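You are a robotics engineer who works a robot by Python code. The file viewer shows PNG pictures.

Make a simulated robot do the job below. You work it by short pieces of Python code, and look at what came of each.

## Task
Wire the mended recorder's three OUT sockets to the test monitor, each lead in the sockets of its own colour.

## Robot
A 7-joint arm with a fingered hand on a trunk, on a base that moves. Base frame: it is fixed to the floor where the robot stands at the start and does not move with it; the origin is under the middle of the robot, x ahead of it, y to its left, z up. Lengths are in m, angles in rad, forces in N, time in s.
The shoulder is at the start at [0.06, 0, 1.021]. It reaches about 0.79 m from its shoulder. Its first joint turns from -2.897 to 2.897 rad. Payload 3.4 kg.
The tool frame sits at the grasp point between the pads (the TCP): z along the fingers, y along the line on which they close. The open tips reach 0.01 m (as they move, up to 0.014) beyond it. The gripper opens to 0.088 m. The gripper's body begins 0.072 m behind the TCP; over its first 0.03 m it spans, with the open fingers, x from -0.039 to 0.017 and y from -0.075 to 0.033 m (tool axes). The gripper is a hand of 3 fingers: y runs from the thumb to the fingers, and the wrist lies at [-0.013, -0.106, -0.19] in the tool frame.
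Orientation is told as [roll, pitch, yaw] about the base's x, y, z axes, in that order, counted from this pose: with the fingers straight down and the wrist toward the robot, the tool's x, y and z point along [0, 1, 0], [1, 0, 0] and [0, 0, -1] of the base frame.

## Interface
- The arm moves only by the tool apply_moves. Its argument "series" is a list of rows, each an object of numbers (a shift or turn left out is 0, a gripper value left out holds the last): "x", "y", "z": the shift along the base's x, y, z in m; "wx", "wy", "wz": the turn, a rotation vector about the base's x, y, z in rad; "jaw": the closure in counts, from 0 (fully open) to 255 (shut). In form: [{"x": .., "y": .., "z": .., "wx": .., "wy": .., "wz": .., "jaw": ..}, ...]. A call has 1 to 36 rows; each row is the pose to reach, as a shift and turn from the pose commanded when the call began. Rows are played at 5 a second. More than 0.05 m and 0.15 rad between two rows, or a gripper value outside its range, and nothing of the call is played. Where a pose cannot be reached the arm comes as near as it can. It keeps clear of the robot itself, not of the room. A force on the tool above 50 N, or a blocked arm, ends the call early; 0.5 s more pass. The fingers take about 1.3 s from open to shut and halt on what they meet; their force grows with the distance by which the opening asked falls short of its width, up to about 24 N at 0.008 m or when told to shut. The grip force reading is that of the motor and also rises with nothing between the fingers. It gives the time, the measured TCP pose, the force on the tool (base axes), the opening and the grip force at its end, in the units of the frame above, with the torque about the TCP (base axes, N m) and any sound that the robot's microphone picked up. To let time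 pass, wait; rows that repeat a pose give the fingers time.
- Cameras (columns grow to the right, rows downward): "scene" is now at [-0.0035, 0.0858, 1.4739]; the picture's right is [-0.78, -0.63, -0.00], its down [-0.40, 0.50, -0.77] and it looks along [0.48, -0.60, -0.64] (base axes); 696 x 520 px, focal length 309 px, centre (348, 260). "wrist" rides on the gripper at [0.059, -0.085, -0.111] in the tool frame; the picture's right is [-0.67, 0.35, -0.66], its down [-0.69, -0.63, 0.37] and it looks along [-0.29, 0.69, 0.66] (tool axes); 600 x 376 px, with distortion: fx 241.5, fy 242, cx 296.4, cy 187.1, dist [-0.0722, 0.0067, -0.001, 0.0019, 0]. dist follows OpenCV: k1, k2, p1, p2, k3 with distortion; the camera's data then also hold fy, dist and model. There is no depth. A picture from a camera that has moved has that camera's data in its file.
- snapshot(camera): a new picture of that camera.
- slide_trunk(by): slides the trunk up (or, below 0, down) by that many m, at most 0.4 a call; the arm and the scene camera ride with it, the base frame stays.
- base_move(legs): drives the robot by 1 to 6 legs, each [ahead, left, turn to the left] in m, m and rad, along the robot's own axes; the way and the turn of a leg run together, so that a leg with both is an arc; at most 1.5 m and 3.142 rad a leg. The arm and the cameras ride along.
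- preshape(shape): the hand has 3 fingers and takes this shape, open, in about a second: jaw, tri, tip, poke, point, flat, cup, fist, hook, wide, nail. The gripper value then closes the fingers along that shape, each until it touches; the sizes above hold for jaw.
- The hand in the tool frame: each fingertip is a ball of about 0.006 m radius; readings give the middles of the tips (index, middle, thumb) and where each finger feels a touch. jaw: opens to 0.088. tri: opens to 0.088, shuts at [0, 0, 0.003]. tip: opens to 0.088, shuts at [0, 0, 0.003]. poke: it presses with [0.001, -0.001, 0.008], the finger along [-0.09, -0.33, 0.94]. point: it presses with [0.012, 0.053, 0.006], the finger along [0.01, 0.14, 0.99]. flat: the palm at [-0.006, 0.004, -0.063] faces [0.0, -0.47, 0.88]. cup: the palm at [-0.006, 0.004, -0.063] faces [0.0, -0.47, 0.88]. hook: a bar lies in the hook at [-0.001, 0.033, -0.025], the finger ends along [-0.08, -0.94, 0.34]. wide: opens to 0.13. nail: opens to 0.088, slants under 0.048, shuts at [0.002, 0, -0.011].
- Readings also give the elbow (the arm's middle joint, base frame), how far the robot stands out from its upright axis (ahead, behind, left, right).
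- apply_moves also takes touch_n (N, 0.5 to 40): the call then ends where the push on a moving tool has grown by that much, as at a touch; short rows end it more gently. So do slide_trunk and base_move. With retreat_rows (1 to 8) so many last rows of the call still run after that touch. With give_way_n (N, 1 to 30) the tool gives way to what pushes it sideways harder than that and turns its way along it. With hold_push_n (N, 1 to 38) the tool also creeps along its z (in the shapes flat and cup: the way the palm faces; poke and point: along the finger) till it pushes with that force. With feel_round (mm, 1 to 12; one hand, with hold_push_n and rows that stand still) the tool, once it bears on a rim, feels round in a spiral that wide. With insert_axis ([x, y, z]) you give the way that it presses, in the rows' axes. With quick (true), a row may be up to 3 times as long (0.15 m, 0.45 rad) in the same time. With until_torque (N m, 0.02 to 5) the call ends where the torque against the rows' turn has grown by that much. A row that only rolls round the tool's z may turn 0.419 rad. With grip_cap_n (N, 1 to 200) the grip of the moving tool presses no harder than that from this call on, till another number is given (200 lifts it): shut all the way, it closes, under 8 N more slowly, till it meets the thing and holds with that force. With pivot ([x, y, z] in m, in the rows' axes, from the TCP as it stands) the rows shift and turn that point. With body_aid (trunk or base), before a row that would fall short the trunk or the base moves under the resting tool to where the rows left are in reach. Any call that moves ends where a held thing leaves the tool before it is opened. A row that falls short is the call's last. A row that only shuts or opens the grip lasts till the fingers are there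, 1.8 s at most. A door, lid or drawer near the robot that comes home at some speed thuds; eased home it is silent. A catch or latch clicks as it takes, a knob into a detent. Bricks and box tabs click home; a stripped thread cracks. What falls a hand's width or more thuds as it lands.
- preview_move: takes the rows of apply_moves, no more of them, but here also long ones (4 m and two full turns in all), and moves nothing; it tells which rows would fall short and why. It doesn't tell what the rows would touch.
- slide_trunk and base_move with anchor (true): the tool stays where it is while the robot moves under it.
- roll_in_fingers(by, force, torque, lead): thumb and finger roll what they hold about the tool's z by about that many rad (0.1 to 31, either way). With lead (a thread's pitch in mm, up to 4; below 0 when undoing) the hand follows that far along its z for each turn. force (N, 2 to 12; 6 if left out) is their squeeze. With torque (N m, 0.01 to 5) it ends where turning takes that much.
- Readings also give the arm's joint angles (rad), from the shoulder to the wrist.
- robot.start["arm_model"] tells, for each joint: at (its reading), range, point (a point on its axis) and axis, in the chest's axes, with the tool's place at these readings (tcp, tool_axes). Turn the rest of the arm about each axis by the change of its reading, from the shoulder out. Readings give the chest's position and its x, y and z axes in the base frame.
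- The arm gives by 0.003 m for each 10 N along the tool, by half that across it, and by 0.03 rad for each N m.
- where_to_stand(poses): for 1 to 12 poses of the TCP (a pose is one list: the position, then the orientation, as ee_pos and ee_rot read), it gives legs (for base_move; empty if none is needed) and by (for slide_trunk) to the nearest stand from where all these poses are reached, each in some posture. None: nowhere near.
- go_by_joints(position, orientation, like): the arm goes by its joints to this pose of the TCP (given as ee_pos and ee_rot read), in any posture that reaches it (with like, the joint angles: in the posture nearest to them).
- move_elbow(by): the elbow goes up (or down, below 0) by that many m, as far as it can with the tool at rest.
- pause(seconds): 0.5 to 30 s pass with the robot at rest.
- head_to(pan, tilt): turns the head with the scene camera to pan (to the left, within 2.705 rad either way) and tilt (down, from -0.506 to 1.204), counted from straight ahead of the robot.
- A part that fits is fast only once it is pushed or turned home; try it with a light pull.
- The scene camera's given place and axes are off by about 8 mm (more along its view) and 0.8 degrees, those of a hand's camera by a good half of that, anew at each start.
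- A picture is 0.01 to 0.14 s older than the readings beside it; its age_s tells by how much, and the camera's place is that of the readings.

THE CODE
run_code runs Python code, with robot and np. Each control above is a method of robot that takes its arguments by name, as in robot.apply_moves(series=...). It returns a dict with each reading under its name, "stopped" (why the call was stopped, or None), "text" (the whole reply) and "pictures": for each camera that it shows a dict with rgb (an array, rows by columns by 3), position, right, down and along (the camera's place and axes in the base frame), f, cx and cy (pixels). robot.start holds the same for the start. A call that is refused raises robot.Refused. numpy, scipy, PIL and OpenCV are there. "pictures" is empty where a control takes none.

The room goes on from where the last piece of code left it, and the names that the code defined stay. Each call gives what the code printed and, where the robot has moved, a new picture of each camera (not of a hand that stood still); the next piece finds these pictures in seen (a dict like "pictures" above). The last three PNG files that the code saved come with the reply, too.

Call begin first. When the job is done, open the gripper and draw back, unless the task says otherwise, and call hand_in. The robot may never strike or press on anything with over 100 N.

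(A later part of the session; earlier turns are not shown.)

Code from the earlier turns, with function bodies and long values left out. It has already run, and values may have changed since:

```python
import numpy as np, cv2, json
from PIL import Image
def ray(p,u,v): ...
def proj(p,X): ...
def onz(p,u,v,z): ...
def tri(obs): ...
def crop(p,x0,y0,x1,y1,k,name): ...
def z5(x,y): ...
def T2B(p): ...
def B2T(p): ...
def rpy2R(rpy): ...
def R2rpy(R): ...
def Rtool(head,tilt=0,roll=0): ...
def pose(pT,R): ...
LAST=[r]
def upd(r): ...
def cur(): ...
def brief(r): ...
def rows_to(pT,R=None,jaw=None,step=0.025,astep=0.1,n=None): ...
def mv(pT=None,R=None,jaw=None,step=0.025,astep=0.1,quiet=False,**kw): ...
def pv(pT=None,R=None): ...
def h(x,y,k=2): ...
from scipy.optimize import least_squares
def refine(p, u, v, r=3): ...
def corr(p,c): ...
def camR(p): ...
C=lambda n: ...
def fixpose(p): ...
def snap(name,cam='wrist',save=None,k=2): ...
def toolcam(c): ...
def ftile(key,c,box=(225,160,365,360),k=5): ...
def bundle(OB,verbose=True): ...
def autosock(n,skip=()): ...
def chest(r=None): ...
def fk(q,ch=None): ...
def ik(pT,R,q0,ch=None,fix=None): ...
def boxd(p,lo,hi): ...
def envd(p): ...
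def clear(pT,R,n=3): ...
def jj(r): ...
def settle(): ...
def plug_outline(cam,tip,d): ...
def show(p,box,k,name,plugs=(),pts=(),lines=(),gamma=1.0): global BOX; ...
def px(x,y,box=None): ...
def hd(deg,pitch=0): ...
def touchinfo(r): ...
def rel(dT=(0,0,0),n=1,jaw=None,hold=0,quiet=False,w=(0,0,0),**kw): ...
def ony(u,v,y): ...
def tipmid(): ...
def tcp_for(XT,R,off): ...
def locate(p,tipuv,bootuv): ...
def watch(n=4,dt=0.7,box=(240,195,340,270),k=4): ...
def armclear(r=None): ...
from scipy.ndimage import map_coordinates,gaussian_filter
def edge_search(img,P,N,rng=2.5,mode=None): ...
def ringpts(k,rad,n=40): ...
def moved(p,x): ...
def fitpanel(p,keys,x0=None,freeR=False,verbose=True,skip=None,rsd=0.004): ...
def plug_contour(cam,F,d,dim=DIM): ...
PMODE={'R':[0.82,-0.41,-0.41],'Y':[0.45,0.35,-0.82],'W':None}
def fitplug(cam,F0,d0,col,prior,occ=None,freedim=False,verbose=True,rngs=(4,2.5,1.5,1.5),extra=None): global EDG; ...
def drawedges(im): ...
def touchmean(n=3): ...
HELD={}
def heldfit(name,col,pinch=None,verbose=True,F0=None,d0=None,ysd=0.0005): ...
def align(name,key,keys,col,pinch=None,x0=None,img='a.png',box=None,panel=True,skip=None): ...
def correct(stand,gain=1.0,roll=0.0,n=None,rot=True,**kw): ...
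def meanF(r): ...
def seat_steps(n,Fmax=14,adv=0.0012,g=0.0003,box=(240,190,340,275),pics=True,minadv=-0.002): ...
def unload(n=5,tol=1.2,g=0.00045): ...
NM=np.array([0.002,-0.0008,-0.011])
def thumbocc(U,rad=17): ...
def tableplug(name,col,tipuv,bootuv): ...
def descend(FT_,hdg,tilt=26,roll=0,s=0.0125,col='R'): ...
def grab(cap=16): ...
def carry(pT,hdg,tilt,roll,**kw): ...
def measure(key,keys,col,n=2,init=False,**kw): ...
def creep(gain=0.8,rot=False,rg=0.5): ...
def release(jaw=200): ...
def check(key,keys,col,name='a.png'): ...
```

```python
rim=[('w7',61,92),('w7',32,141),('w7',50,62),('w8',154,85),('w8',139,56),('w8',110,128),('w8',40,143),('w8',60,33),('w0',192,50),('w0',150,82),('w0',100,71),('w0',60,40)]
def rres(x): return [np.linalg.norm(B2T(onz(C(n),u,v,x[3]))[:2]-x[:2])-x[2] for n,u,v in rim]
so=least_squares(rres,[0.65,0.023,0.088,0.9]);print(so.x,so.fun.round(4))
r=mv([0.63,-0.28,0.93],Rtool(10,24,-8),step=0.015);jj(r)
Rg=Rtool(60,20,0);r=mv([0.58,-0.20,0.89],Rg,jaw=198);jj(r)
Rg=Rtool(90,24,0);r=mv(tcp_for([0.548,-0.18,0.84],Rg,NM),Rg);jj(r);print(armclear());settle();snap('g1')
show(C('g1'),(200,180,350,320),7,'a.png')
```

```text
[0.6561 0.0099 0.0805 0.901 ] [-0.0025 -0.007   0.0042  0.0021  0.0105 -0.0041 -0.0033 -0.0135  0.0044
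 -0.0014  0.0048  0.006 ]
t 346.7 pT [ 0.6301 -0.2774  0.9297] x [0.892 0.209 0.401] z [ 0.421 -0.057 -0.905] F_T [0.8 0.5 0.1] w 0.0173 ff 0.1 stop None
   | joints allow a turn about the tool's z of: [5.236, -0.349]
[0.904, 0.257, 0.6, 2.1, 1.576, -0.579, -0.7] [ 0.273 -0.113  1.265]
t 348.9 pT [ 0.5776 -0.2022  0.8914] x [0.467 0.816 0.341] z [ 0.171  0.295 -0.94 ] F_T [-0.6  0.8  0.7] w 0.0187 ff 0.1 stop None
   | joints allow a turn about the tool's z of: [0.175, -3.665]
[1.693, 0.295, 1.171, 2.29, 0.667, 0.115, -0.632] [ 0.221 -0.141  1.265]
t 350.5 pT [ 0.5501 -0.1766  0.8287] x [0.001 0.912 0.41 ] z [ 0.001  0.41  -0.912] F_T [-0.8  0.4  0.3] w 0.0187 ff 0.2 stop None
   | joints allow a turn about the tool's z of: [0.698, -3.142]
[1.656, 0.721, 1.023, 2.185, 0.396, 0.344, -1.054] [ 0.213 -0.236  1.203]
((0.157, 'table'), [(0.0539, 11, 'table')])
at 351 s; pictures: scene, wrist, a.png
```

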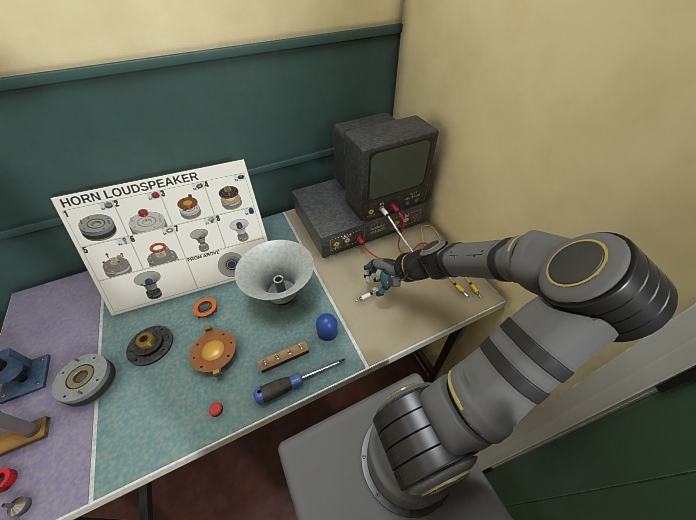

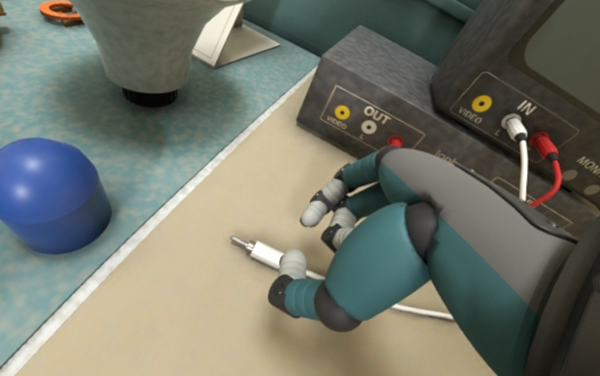

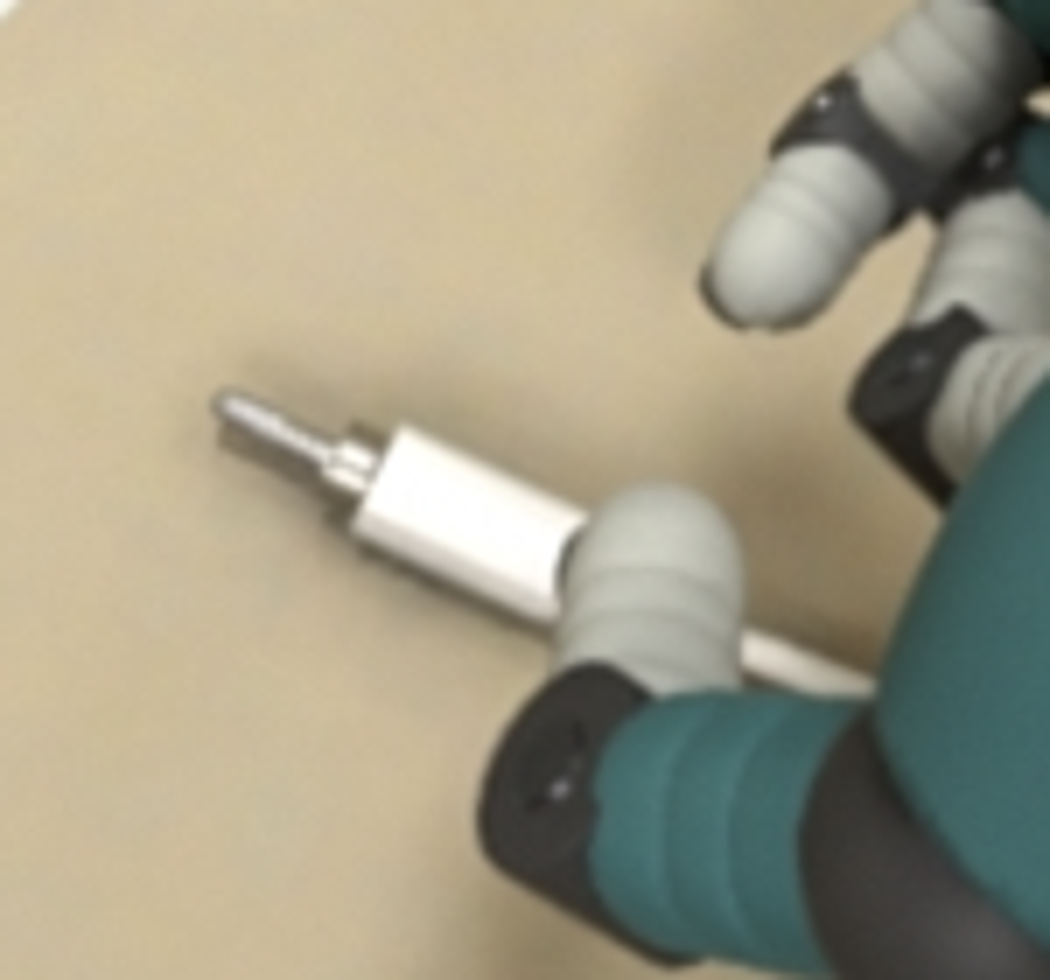

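```python
Ft,hdg=tableplug('g1','W',px(213,398),px(690,622))
Rg=descend(Ft,hdg,col='W')
```

```text
tip [ 0.5557 -0.1376  0.788 ] len 0.0552 heading 93.9
plug F [ 0.464  -0.3454  0.788 ] d [0.303 0.953 0.   ] ddim [ 0.08 -0.  ] rms 0.08 n 45 sd [0.0001 0.0001 0.0001 0.0087 0.0031]
front [ 0.5569 -0.1564  0.788 ] heading 93.32466380581813
[1.55, 0.848, 0.935, 2.115, 0.344, 0.344, -1.086] [ 0.236 -0.258  1.175]
plug F [ 0.4624 -0.3459  0.788 ] d [0.294 0.956 0.   ] ddim [ 0.07 -0.04] rms 0.15 n 32 sd [0.0001 0.0001 0.0001 0.0148 0.0037]
t 356.3 pT [ 0.5577 -0.1663  0.7789] x [-0.048  0.897  0.44 ] z [-0.025  0.44  -0.898] F_T [0.5 0.2 1.1] w 0.0192 ff 0.1 stop stopped in row 8: the force on the tool changed by as much as was asked; the commanded pose now lies on the row's line, as far along as the tool got
   | touch: [[-0.0025, 0.0122, -0.0049], -, -]
   | joints allow a turn about the tool's z of: [0.698, -2.967]
   | stopped in row 8: the force on the tool changed by as much as was asked; the commanded pose now lies on the row's line, as far along as the tool got
tips [[0.0018, 0.0154, -0.0097], [-0.0061, -0.0033, -0.0403], [0.0014, -0.0165, -0.0126]] touch [[-0.0025, 0.0122, -0.0049], None, None] mean None
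pinch [ 0.557  -0.1695  0.7896] target [ 0.5564 -0.17    0.788 ]
at 357 s; pictures: scene, wrist, a.png
```

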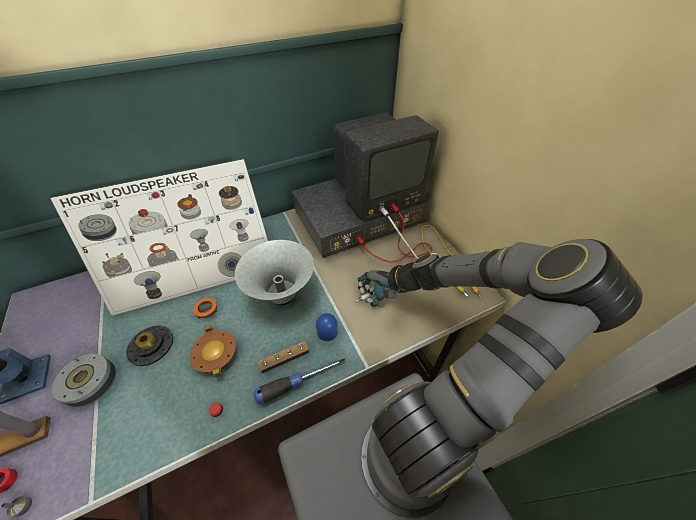

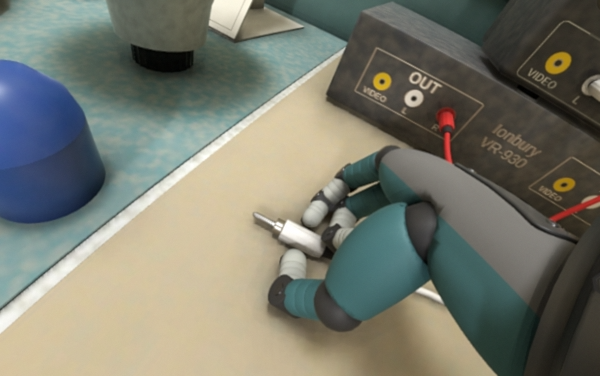

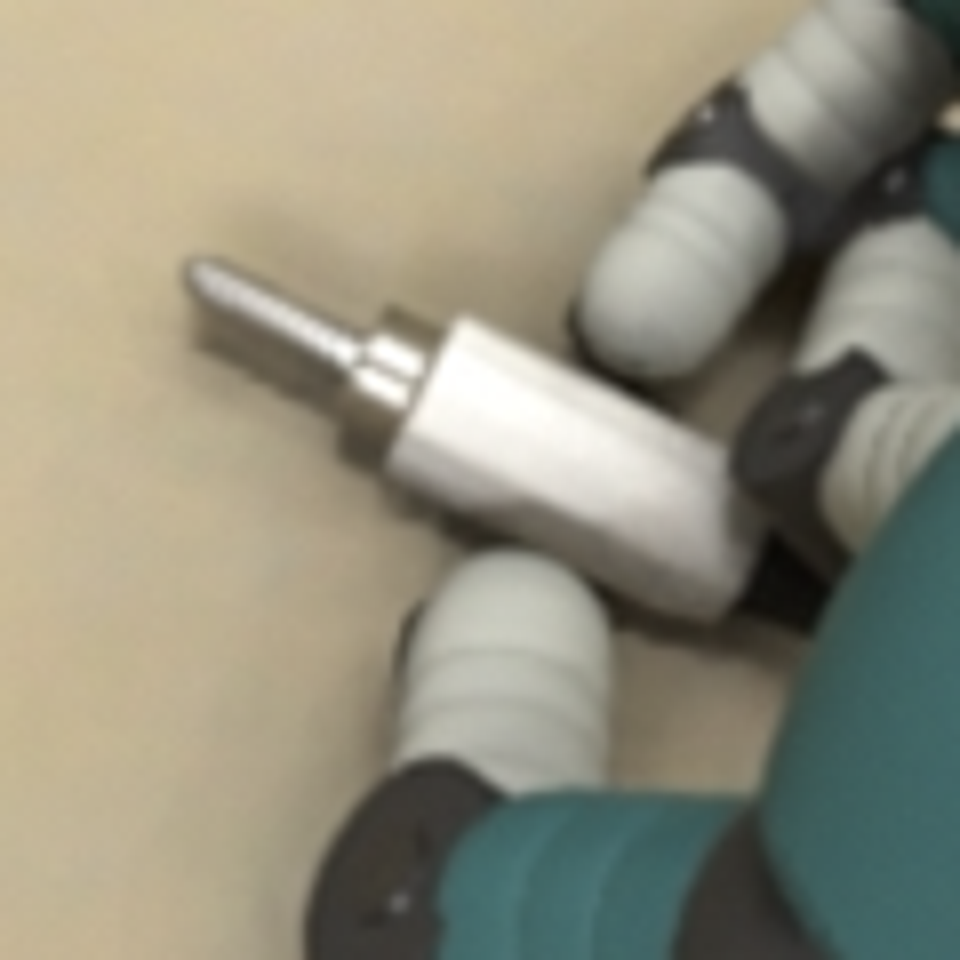

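```python
r=grab()
ims=[carry([0.57,-0.19,0.845],78,26,0),carry([0.61,-0.21,0.86],40,26,-3),carry([0.655,-0.2014,0.855],0,26,-7)]
Image.fromarray(np.hstack(ims)).save('b.png')
carry([0.663,-0.2014,0.8255],-1,26,-8,touch_n=2.5)
e,dW=measure('oW',['oY','oW'],'W',3,init=True)
```

```text
t 358.6 pT [ 0.5576 -0.1665  0.7785] x [-0.046  0.897  0.439] z [-0.025  0.439 -0.898] F_T [-0.8  0.3 -0.1] w 0.0065 ff 6.9 stop None
   | mean force: [0.18, -0.04, 0.65]
   | touch: [[0.0027, 0.0042, -0.0113], -, [0.0023, -0.0073, -0.0117]]
   | joints allow a turn about the tool's z of: [0.698, -2.967]
tips [[0.0038, 0.0069, -0.011], [-0.0067, -0.0029, -0.0441], [0.0022, -0.0114, -0.0119]] touch [[0.0027, 0.0042, -0.0113], None, [0.0023, -0.0073, -0.0117]] mean [0.2 0.  0.6]
t 360.1 pT [ 0.5582 -0.1669  0.7895] x [-0.046  0.897  0.439] z [-0.025  0.439 -0.898] F_T [ 0.1 -1.   0.2] w 0.0056 ff 7.3 stop None
   | touch: [[0.0032, 0.0044, -0.0097], -, [0.0023, -0.0069, -0.0118]]
   | joints allow a turn about the tool's z of: [0.698, -2.967]
tips [[0.0027, 0.0069, -0.01], [-0.0064, -0.0019, -0.0484], [0.0022, -0.0114, -0.0119]] touch [[0.0032, 0.0044, -0.0097], None, [0.0023, -0.0069, -0.0118]] mean None
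at [ 0.57  -0.185  0.835] F [ 1.2  0.2 -0.1] w 0.0056 ff 6.9 [1.648, 0.707, 1.044, 2.201, 0.485, 0.206, -0.941] [ 0.22 -0.23  1.21] ((0.161, 'table'), [(0.0599, 11, 'table')])
at [ 0.615 -0.21   0.85 ] F [ 0.6 -0.3  0.5] w 0.0056 ff 7.4 [1.539, 0.679, 1.159, 2.299, 0.801, -0.475, -0.642] [ 0.24 -0.22  1.22] ((0.143, 'blue'), [(0.073, 11, 'table')])
at [ 0.657 -0.205  0.843] F [ 0.1 -0.2  0.4] w 0.0058 ff 7.2 [0.956, 0.857, 1.025, 2.016, 1.223, -1.257, -0.323] [ 0.35 -0.2   1.18] ((0.043, 'horn'), [(0.0445, 1, 'horn')])
at [ 0.667 -0.203  0.815] F [0.3 0.6 0.4] w 0.0058 ff 6.9 [0.887, 0.955, 0.962, 1.953, 1.161, -1.286, -0.29] [ 0.36 -0.21  1.16] ((0.014, 'horn'), [(0.0138, 1, 'horn')])
plug F [ 0.0137 -0.0025 -0.006 ] d [ 0.933 -0.102  0.346] ddim [-0.44 -0.03] rms 0.19 n 35 sd [0.0005 0.0007 0.0008 0.0091 0.0402]
panel dT mm [ 0.37 -0.05 -0.53] rot [ 0.0014 -0.0014 -0.0022] dR 0.09 sd [0.54 0.38 0.64] rms 0.07 n 80
socket - tip: ahead 35.3 left -4.0 up -1.4 mm; heading 6.4 pitch 4.9
at 371 s; pictures: scene, wrist, b.png, a.png
```

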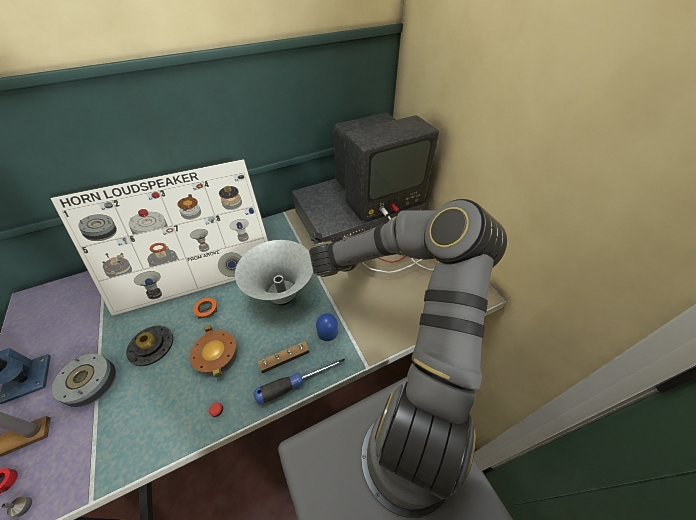

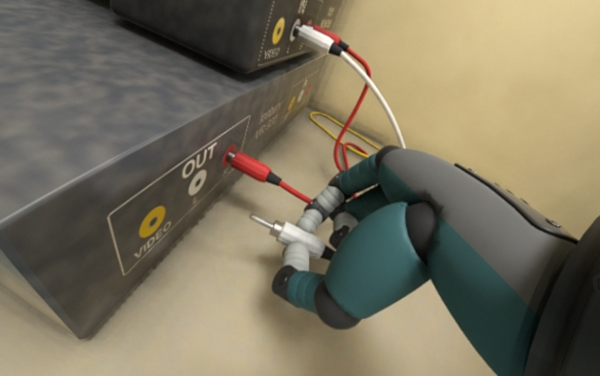

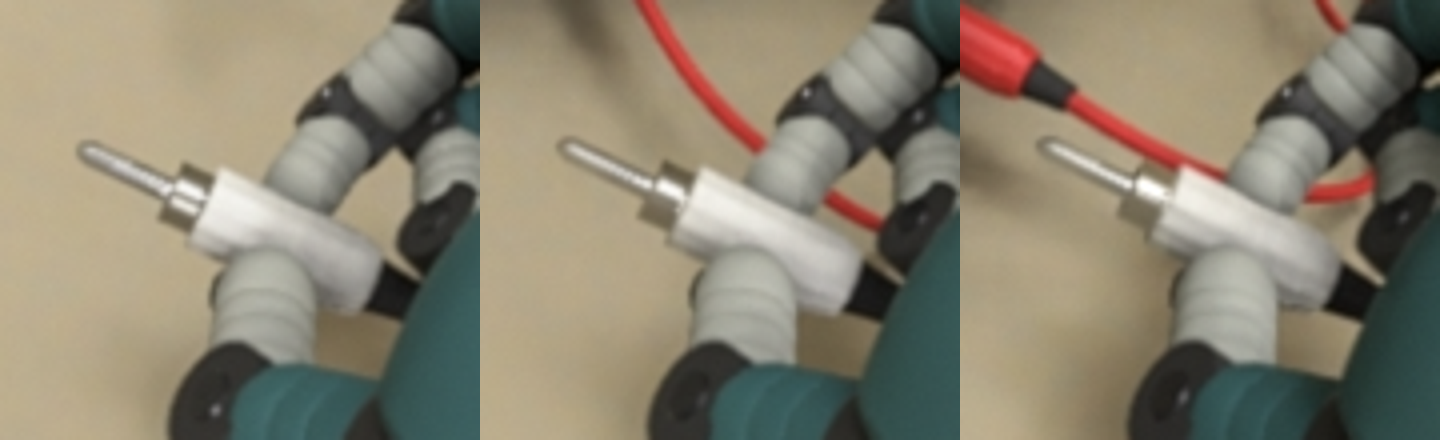

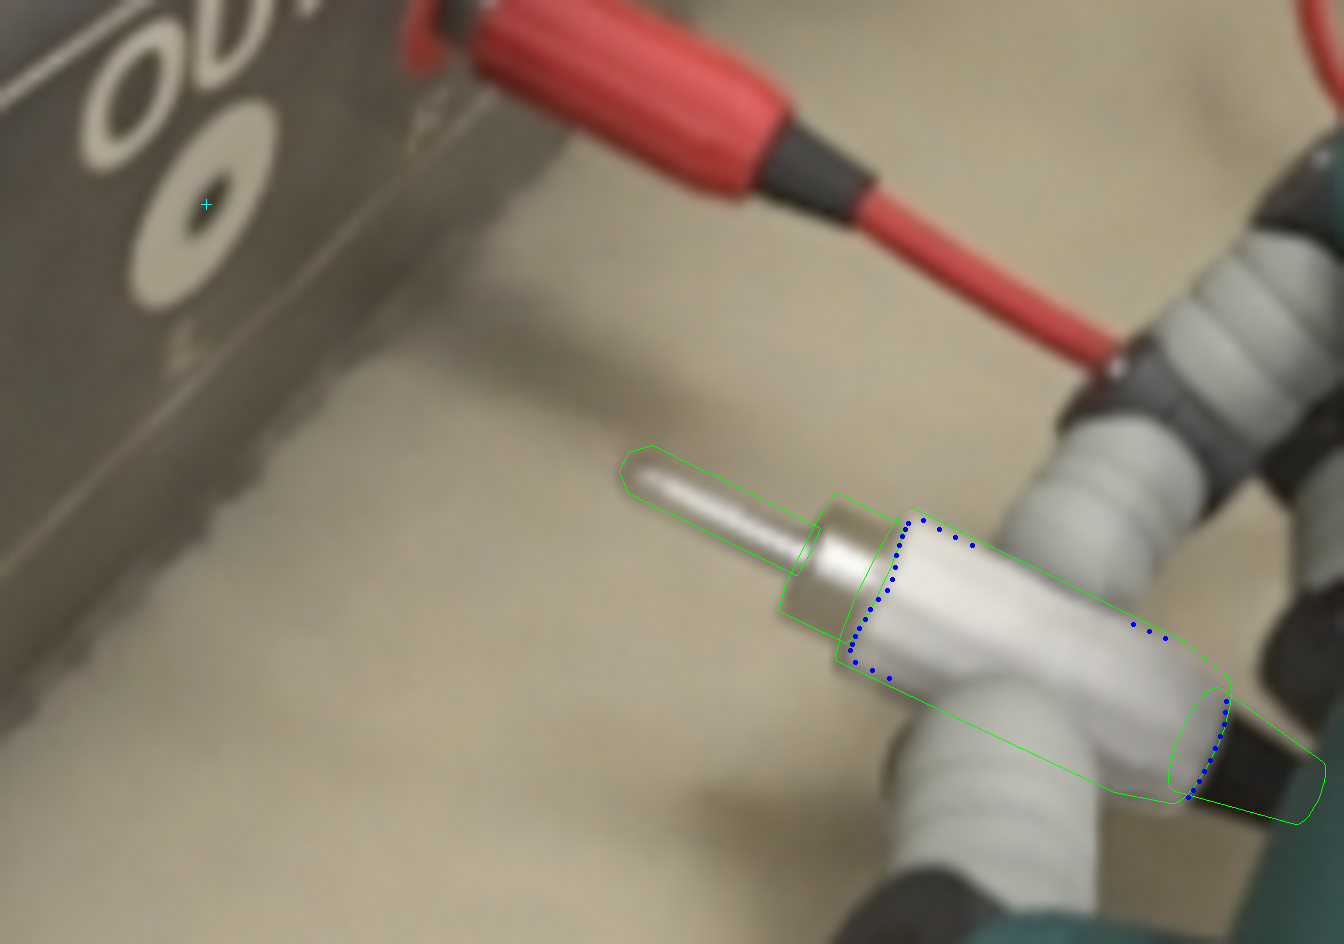

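```python
r=correct(0.014,gain=0.7,touch_n=2.5);jj(r)
e,dW=measure('oW',['oY','oW'],'W',3)
```

```text
clear there [(0.0108, 1, 'horn'), (0.0182, 2, 'horn')] seated [(0.006, 11, 'rec'), (0.0101, 1, 'horn')]
t 372.2 pT [ 0.6868 -0.2037  0.8149] x [ 0.923 -0.028  0.383] z [ 0.375 -0.156 -0.914] F_T [-0.   0.4 -0.1] w 0.0058 ff 6.9 stop None
   | touch: [[0.0037, 0.0044, -0.01], -, [0.0024, -0.0068, -0.011]]
   | joints allow a turn about the tool's z of: [4.538, -5.061]
tips [[0.0027, 0.0069, -0.01], [-0.0064, -0.0019, -0.0484], [0.0022, -0.0114, -0.0119]] touch [[0.0037, 0.0044, -0.01], None, [0.0024, -0.0068, -0.011]] mean None
[0.791, 1.018, 0.949, 1.772, 1.271, -1.356, -0.389] [ 0.383 -0.197  1.141]
plug F [ 0.0147 -0.0042 -0.0091] d [ 0.946 -0.189  0.264] ddim [-1.4   0.01] rms 0.21 n 32 sd [0.0006 0.0008 0.001  0.0094 0.0379]
panel dT mm [-0.09 -0.51  0.62] rot [ 0.0008 -0.0026 -0.0017] dR -0.05 sd [0.44 0.44 0.78] rms 0.16 n 80
socket - tip: ahead 14.9 left -4.9 up -5.0 mm; heading 7.5 pitch 5.8
at 374 s; pictures: scene, wrist, a.png
```

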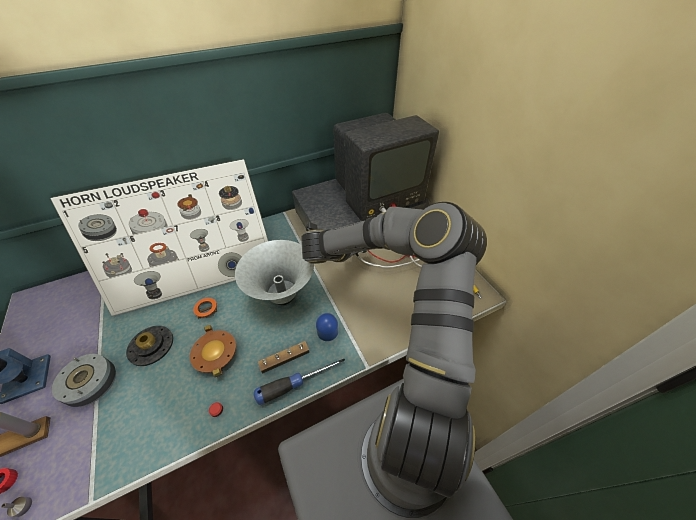

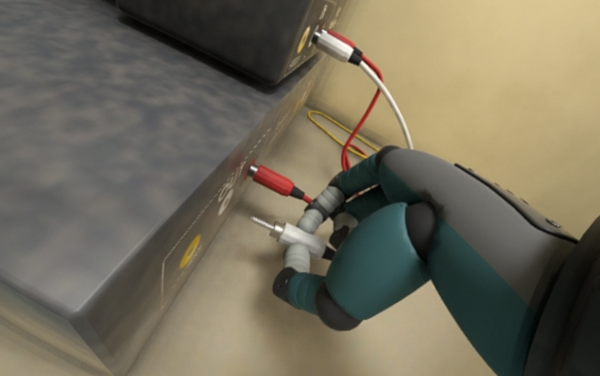

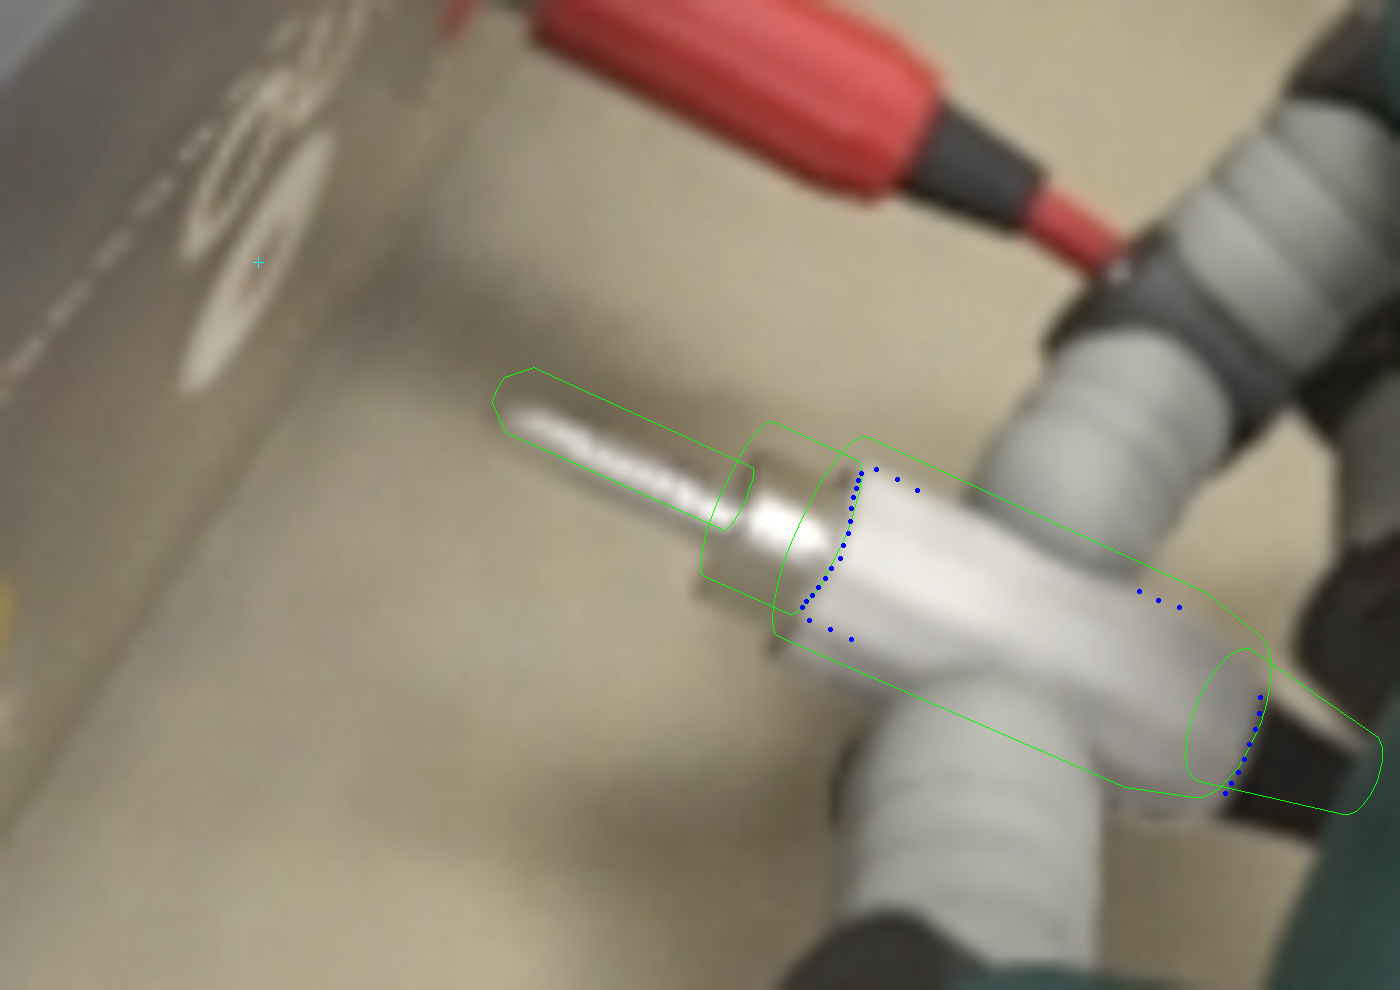

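```python
_es=edge_search
def edge_search(img,P,N,rng=2.5,mode=None):
    if isinstance(mode,str) and mode=='white':
        R_,G_,B_=img[...,0],img[...,1],img[...,2]
        ch=gaussian_filter((B_-0.5*(R_+G_))/(R_+G_+B_+30)*1000,0.5)[...,None]
        E,st=_es(ch,P,N,rng,[1.0]);st=st*1.0
        E2,st2=_es(img,P[-11:],N[-11:],rng,[0.58,0.58,0.58]);E[-11:]=E2;st[-11:]=st2
        return E,st
    return _es(img,P,N,rng,mode)
PMODE['W']='white'
tm=touchmean(3)
HELD.update(F=np.array([0.0137,-0.0025,-0.006]),d=np.array([0.933,-0.102,0.346]))
snap('i');e,dW=align('i','oW',['oY','oW'],'W',tm.mean(0))
```

```text
plug F [ 0.0142 -0.0033 -0.0065] d [ 0.938 -0.076  0.337] ddim [-0.04 -0.09] rms 0.14 n 31 sd [0.0006 0.0007 0.0008 0.0093 0.0419]
panel dT mm [-0.08 -0.72  0.36] rot [ 0.001  -0.0031 -0.002 ] dR -0.11 sd [0.47 0.44 0.78] rms 0.16 n 80
socket - tip: ahead 14.3 left -1.2 up -1.3 mm; heading 0.4 pitch 2.7
at 377 s; pictures: scene, wrist, a.png
```

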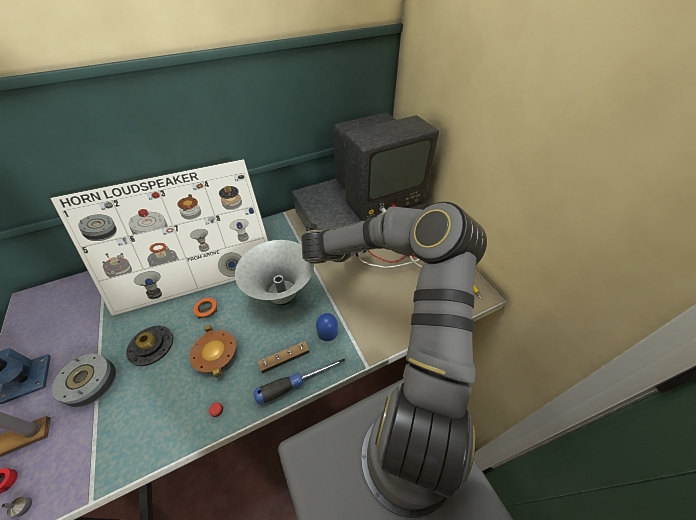

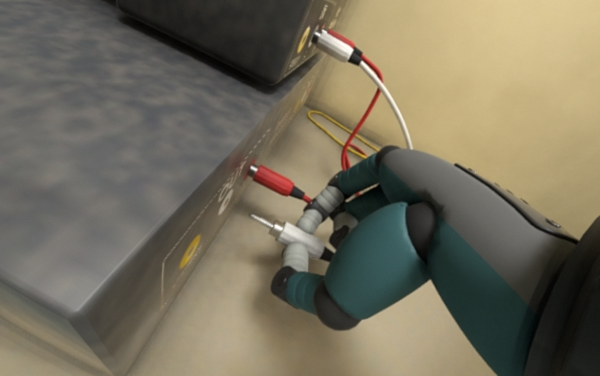

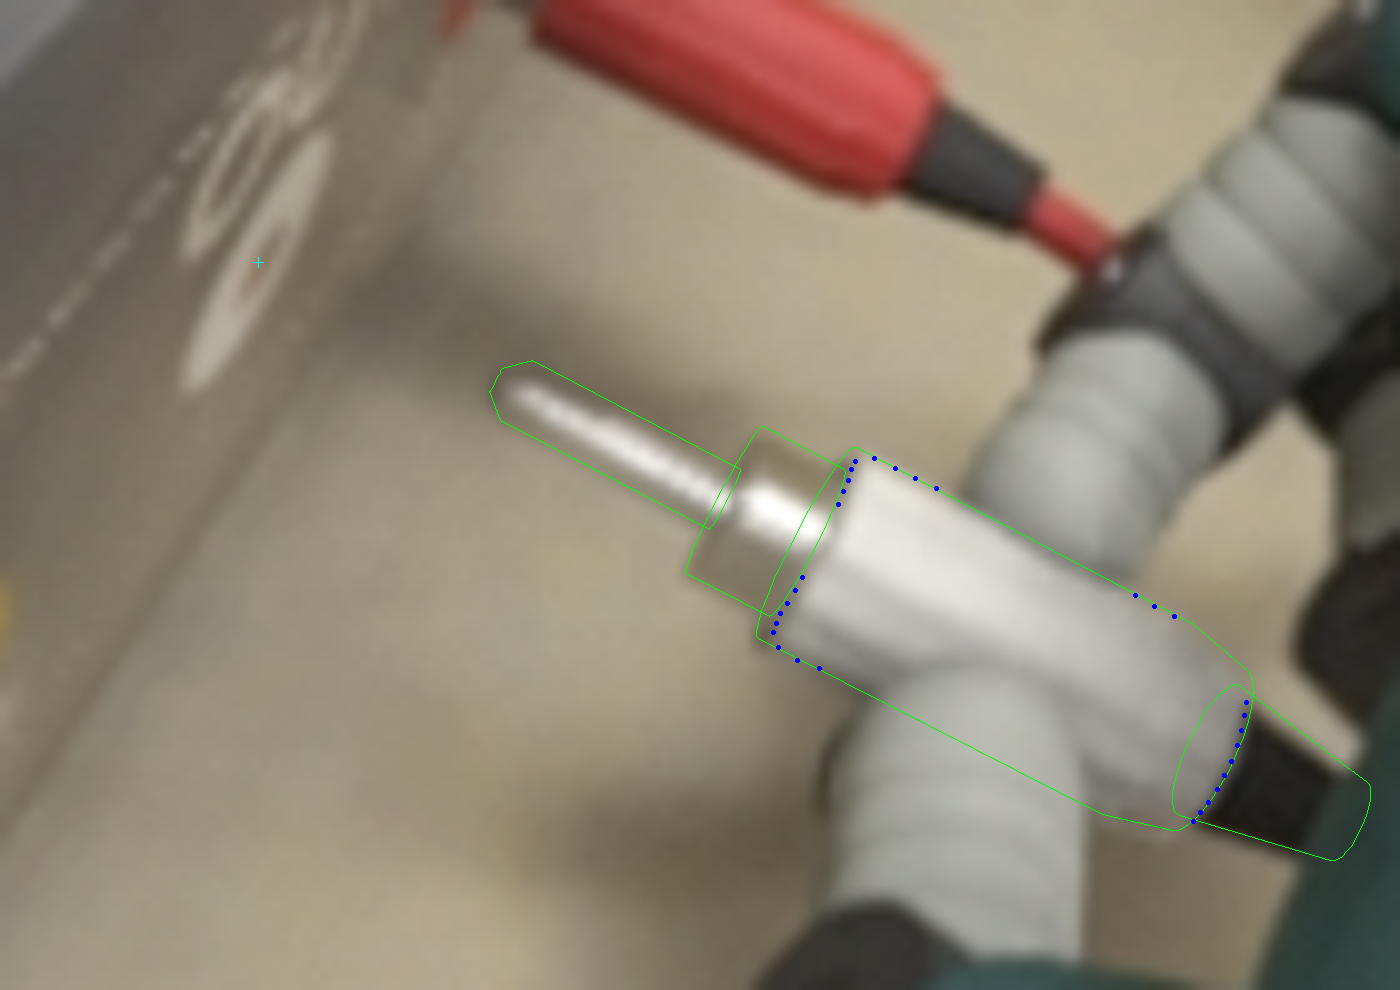

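```python
creep(0.8)
```

```text
clear there [(0.0084, 1, 'horn'), (0.0163, 2, 'horn')] seated [(0.006, 11, 'rec'), (0.0082, 1, 'horn')]
t 381.6 pT [ 0.7055 -0.2061  0.8155] x [ 0.923 -0.026  0.383] z [ 0.375 -0.154 -0.914] F_T [ 0.1 -0.2 -0.8] w 0.0051 ff 10.1 stop stopped in row 11: the force on the tool changed by as much as was asked; the commanded pose now lies on the row's line, as far along as the tool got
   | touch: [[0.0032, 0.0031, -0.0101], -, [0.0046, -0.0081, -0.0099]]
   | joints allow a turn about the tool's z of: [4.538, -4.887]
   | stopped in row 11: the force on the tool changed by as much as was asked; the commanded pose now lies on the row's line, as far along as the tool got
tips [[0.0034, 0.0073, -0.0104], [-0.0064, -0.0019, -0.0484], [0.001, -0.0122, -0.0123]] touch [[0.0032, 0.0031, -0.0101], None, [0.0046, -0.0081, -0.0099]] mean None
went [ 7.3159 -0.0876  1.5   ]
[-0.662 -0.061  0.   ]
at 382 s; pictures: scene, wrist, a.png
```

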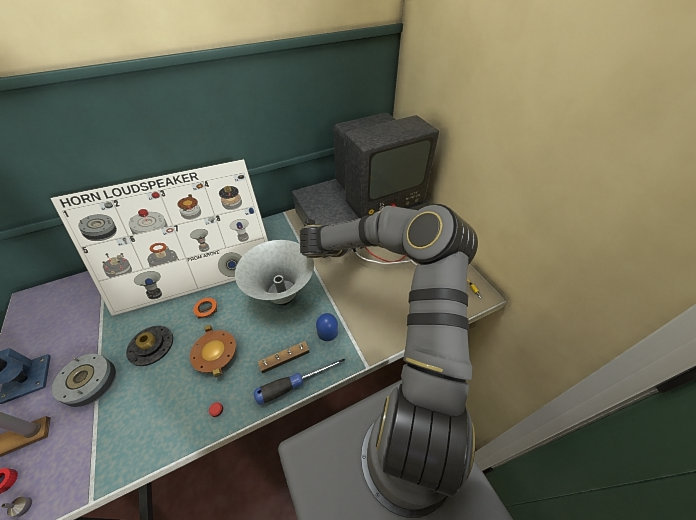

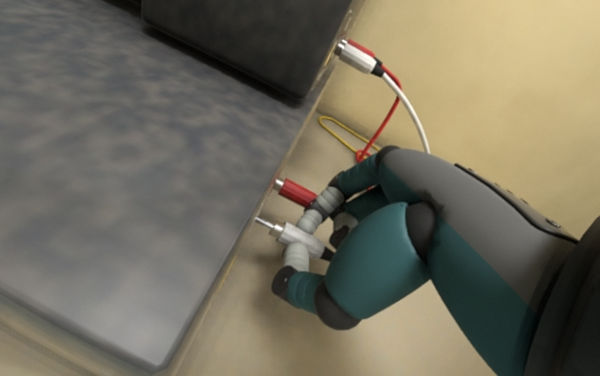

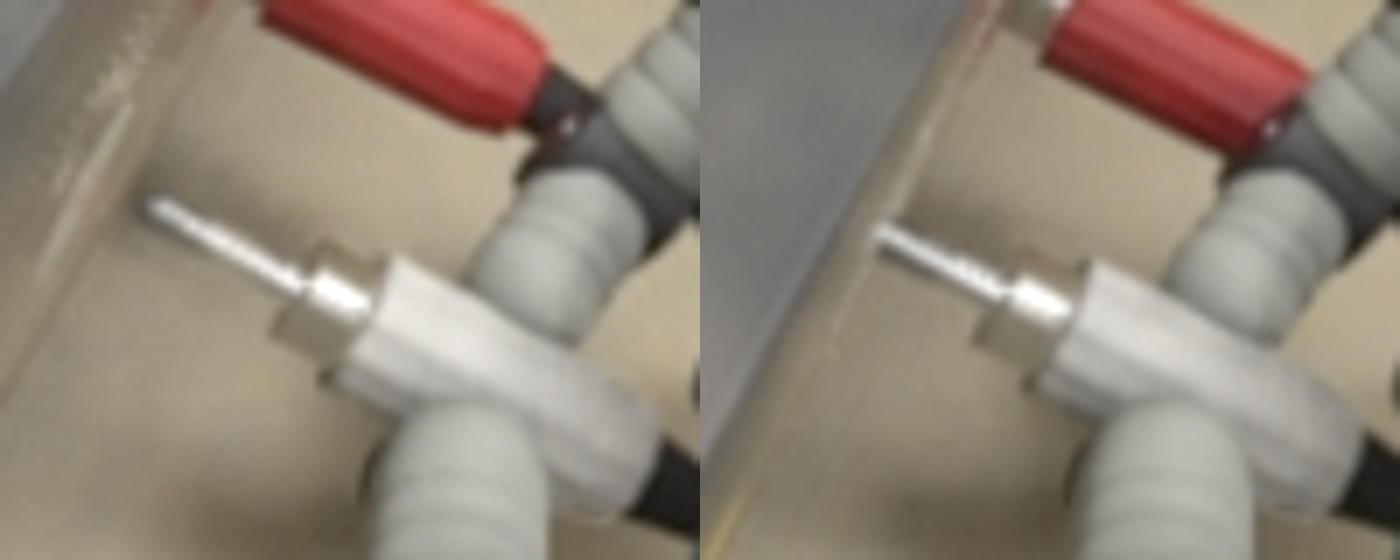

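```python
seat_steps(12,Fmax=17,adv=0.0018,g=0.00035);touchinfo(LAST[0]);print(B2T(LAST[0]['ft_torque']))
```

```text
0 step [ 1.8 -0.   0. ] pT [ 0.7061 -0.2059  0.8146] F [-3.3 -0.3 -0.3] ff 16.4 0.0027 0.0024 []
1 step [ 1.8 -0.1 -0.1] pT [ 0.7067 -0.2059  0.8146] F [-5.5 -0.2 -0.5] ff 15.8 0.0038 0.0024 []
2 step [ 1.8 -0.1 -0.2] pT [ 0.7076 -0.2059  0.8144] F [-6.5  0.4  0.6] ff 16.3 0.0038 0.0024 []
3 step [1.8 0.1 0.2] pT [ 0.7092 -0.2053  0.8144] F [-8.   0.2  0.4] ff 16.1 0.0038 0.0017 []
4 step [1.8 0.  0.1] pT [ 0.711  -0.2067  0.8143] F [-10.9   1.    0.3] ff 16.2 0.0043 0.0023 []
5 step [1.8 0.3 0.1] pT [ 0.7112 -0.204   0.8145] F [-12.9   0.8   0.3] ff 16.1 0.0043 0.0023 []
6 step [1.2 0.2 0.1] pT [ 0.7124 -0.2048  0.815 ] F [-13.3   1.7   0.6] ff 15.3 0.0043 0.0023 []
7 step [1.1 0.5 0.2] pT [ 0.7136 -0.2037  0.8144] F [-14.1   0.4   0.6] ff 15.6 0.0043 0.0023 []
8 step [0.9 0.1 0.2] pT [ 0.7164 -0.2049  0.815 ] F [-9.6  0.1 -0.7] ff 16.0 0.0043 0.0031 []
9 step [ 1.8 -0.  -0.3] pT [ 0.7174 -0.2053  0.8146] F [-10.    1.3  -0.2] ff 16.1 0.0027 0.0031 []
10 step [ 1.8  0.4 -0.1] pT [ 0.718  -0.2037  0.8148] F [-13.4   1.9   0.2] ff 16.2 0.0027 0.0031 []
11 step [1.1 0.6 0.1] pT [ 0.7182 -0.2038  0.8147] F [-14.3   0.3  -0.1] ff 16.0 0.0027 0.0031 []
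tips [[0.0027, 0.0066, -0.0117], [-0.0064, -0.0019, -0.0484], [0.0031, -0.0112, -0.0127]] touch [[0.0027, 0.0037, -0.0113], None, [0.0037, -0.007, -0.01]] mean [-14.3   0.3  -0.1]
[ 0.0092 -0.1357  0.09  ]
at 394 s; pictures: scene, wrist, a.png
```

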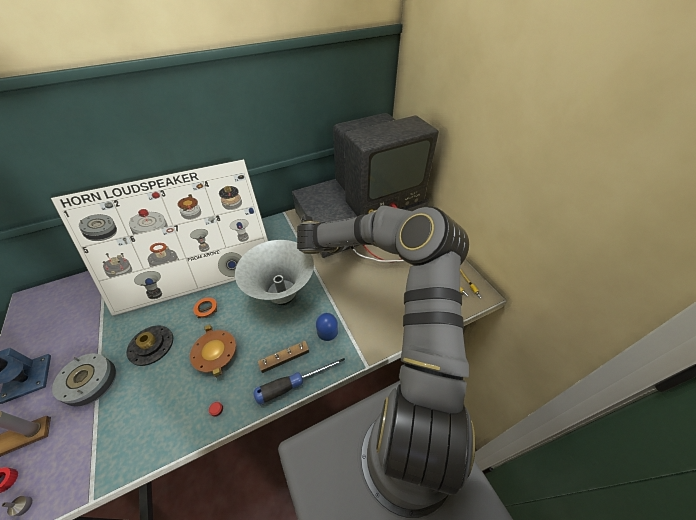

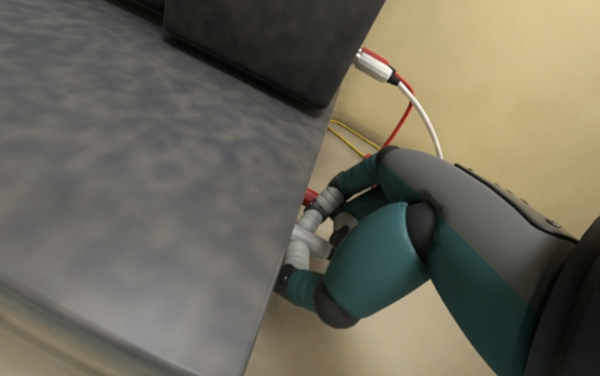

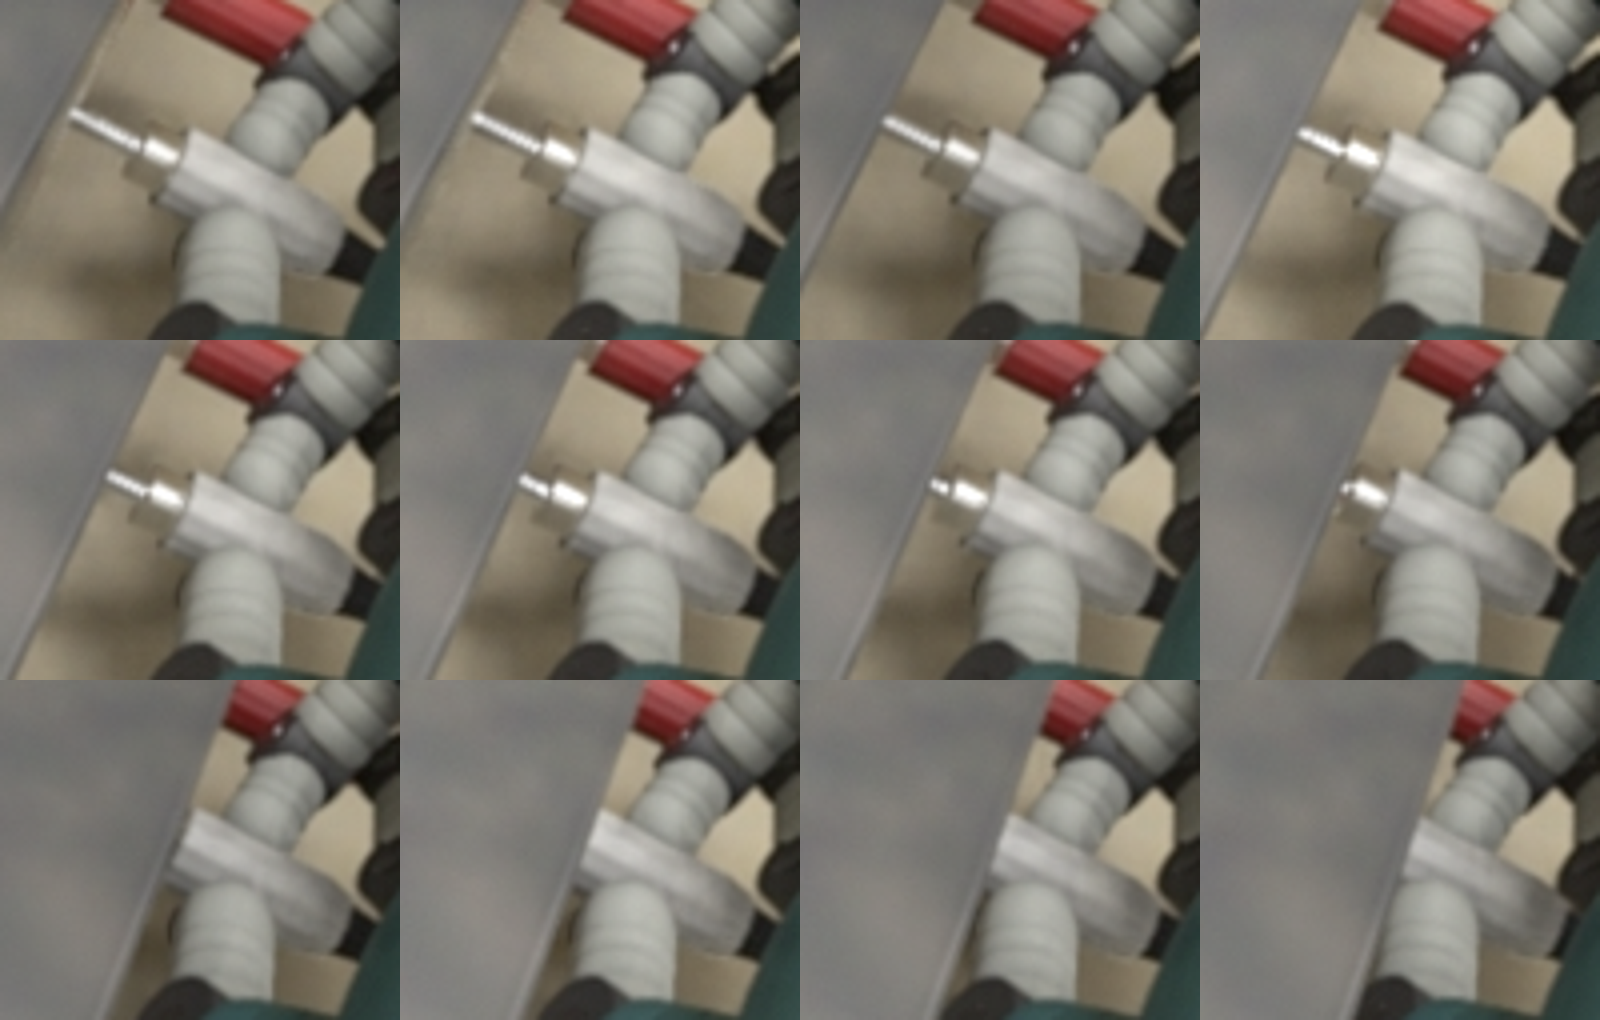

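```python
seat_steps(2,Fmax=17.5,adv=0.001,g=0.00035,pics=False)
release(jaw=206);check('oW',['oY'],'W')
```

```text
0 step [ 1.   0.  -0.1] pT [ 0.7189 -0.2051  0.8144] F [-14.2   0.2   0. ] ff 16.0 0.0024 0.0031 []
1 step [ 1. -0.  0.] pT [ 0.7206 -0.204   0.8137] F [-14.3   0.5  -0.2] ff 16.0 0.0024 0.0031 []
unload [-4.6 -0.8 -0.7] [ 0.7196 -0.2049  0.8144]
unload [-1.5 -0.5 -0.1] [ 0.7191 -0.2048  0.8142]
t 399.7 pT [ 0.7176 -0.2029  0.8153] x [ 0.923 -0.027  0.384] z [ 0.375 -0.158 -0.913] F_T [-0.8  3.4  1.9] w 0.0152 ff 0.1 stop None
   | mean force: [-0.02, 1.22, 0.95]
   | touch: [[0.0009, 0.0299, -0.0094], -, -]
   | joints allow a turn about the tool's z of: [4.538, -4.887]
tips [[0.003, 0.0132, -0.0104], [-0.0064, -0.0019, -0.0484], [0.0039, -0.0151, -0.0115]] touch [[0.0009, 0.0299, -0.0094], None, None] mean [-0.5  1.1  0.9]
panel dT mm [ 0.42  0.22 -0.09] rot [ 0.0001 -0.0009 -0.0001] dR 0.21 sd [0.62 1.52 2.57] rms 0.06 n 40
plug F [ 0.6061 -0.4483  0.8263] d [ 0.927 -0.374  0.008] ddim [-0.03  0.44] rms 0.09 n 54 sd [0.0002 0.0006 0.0007 0.0059 0.04  ]
barrel front to panel mm 4.67 dir [ 0.9998 -0.0178  0.0082]
at 404 s; pictures: scene, wrist, a.png
```

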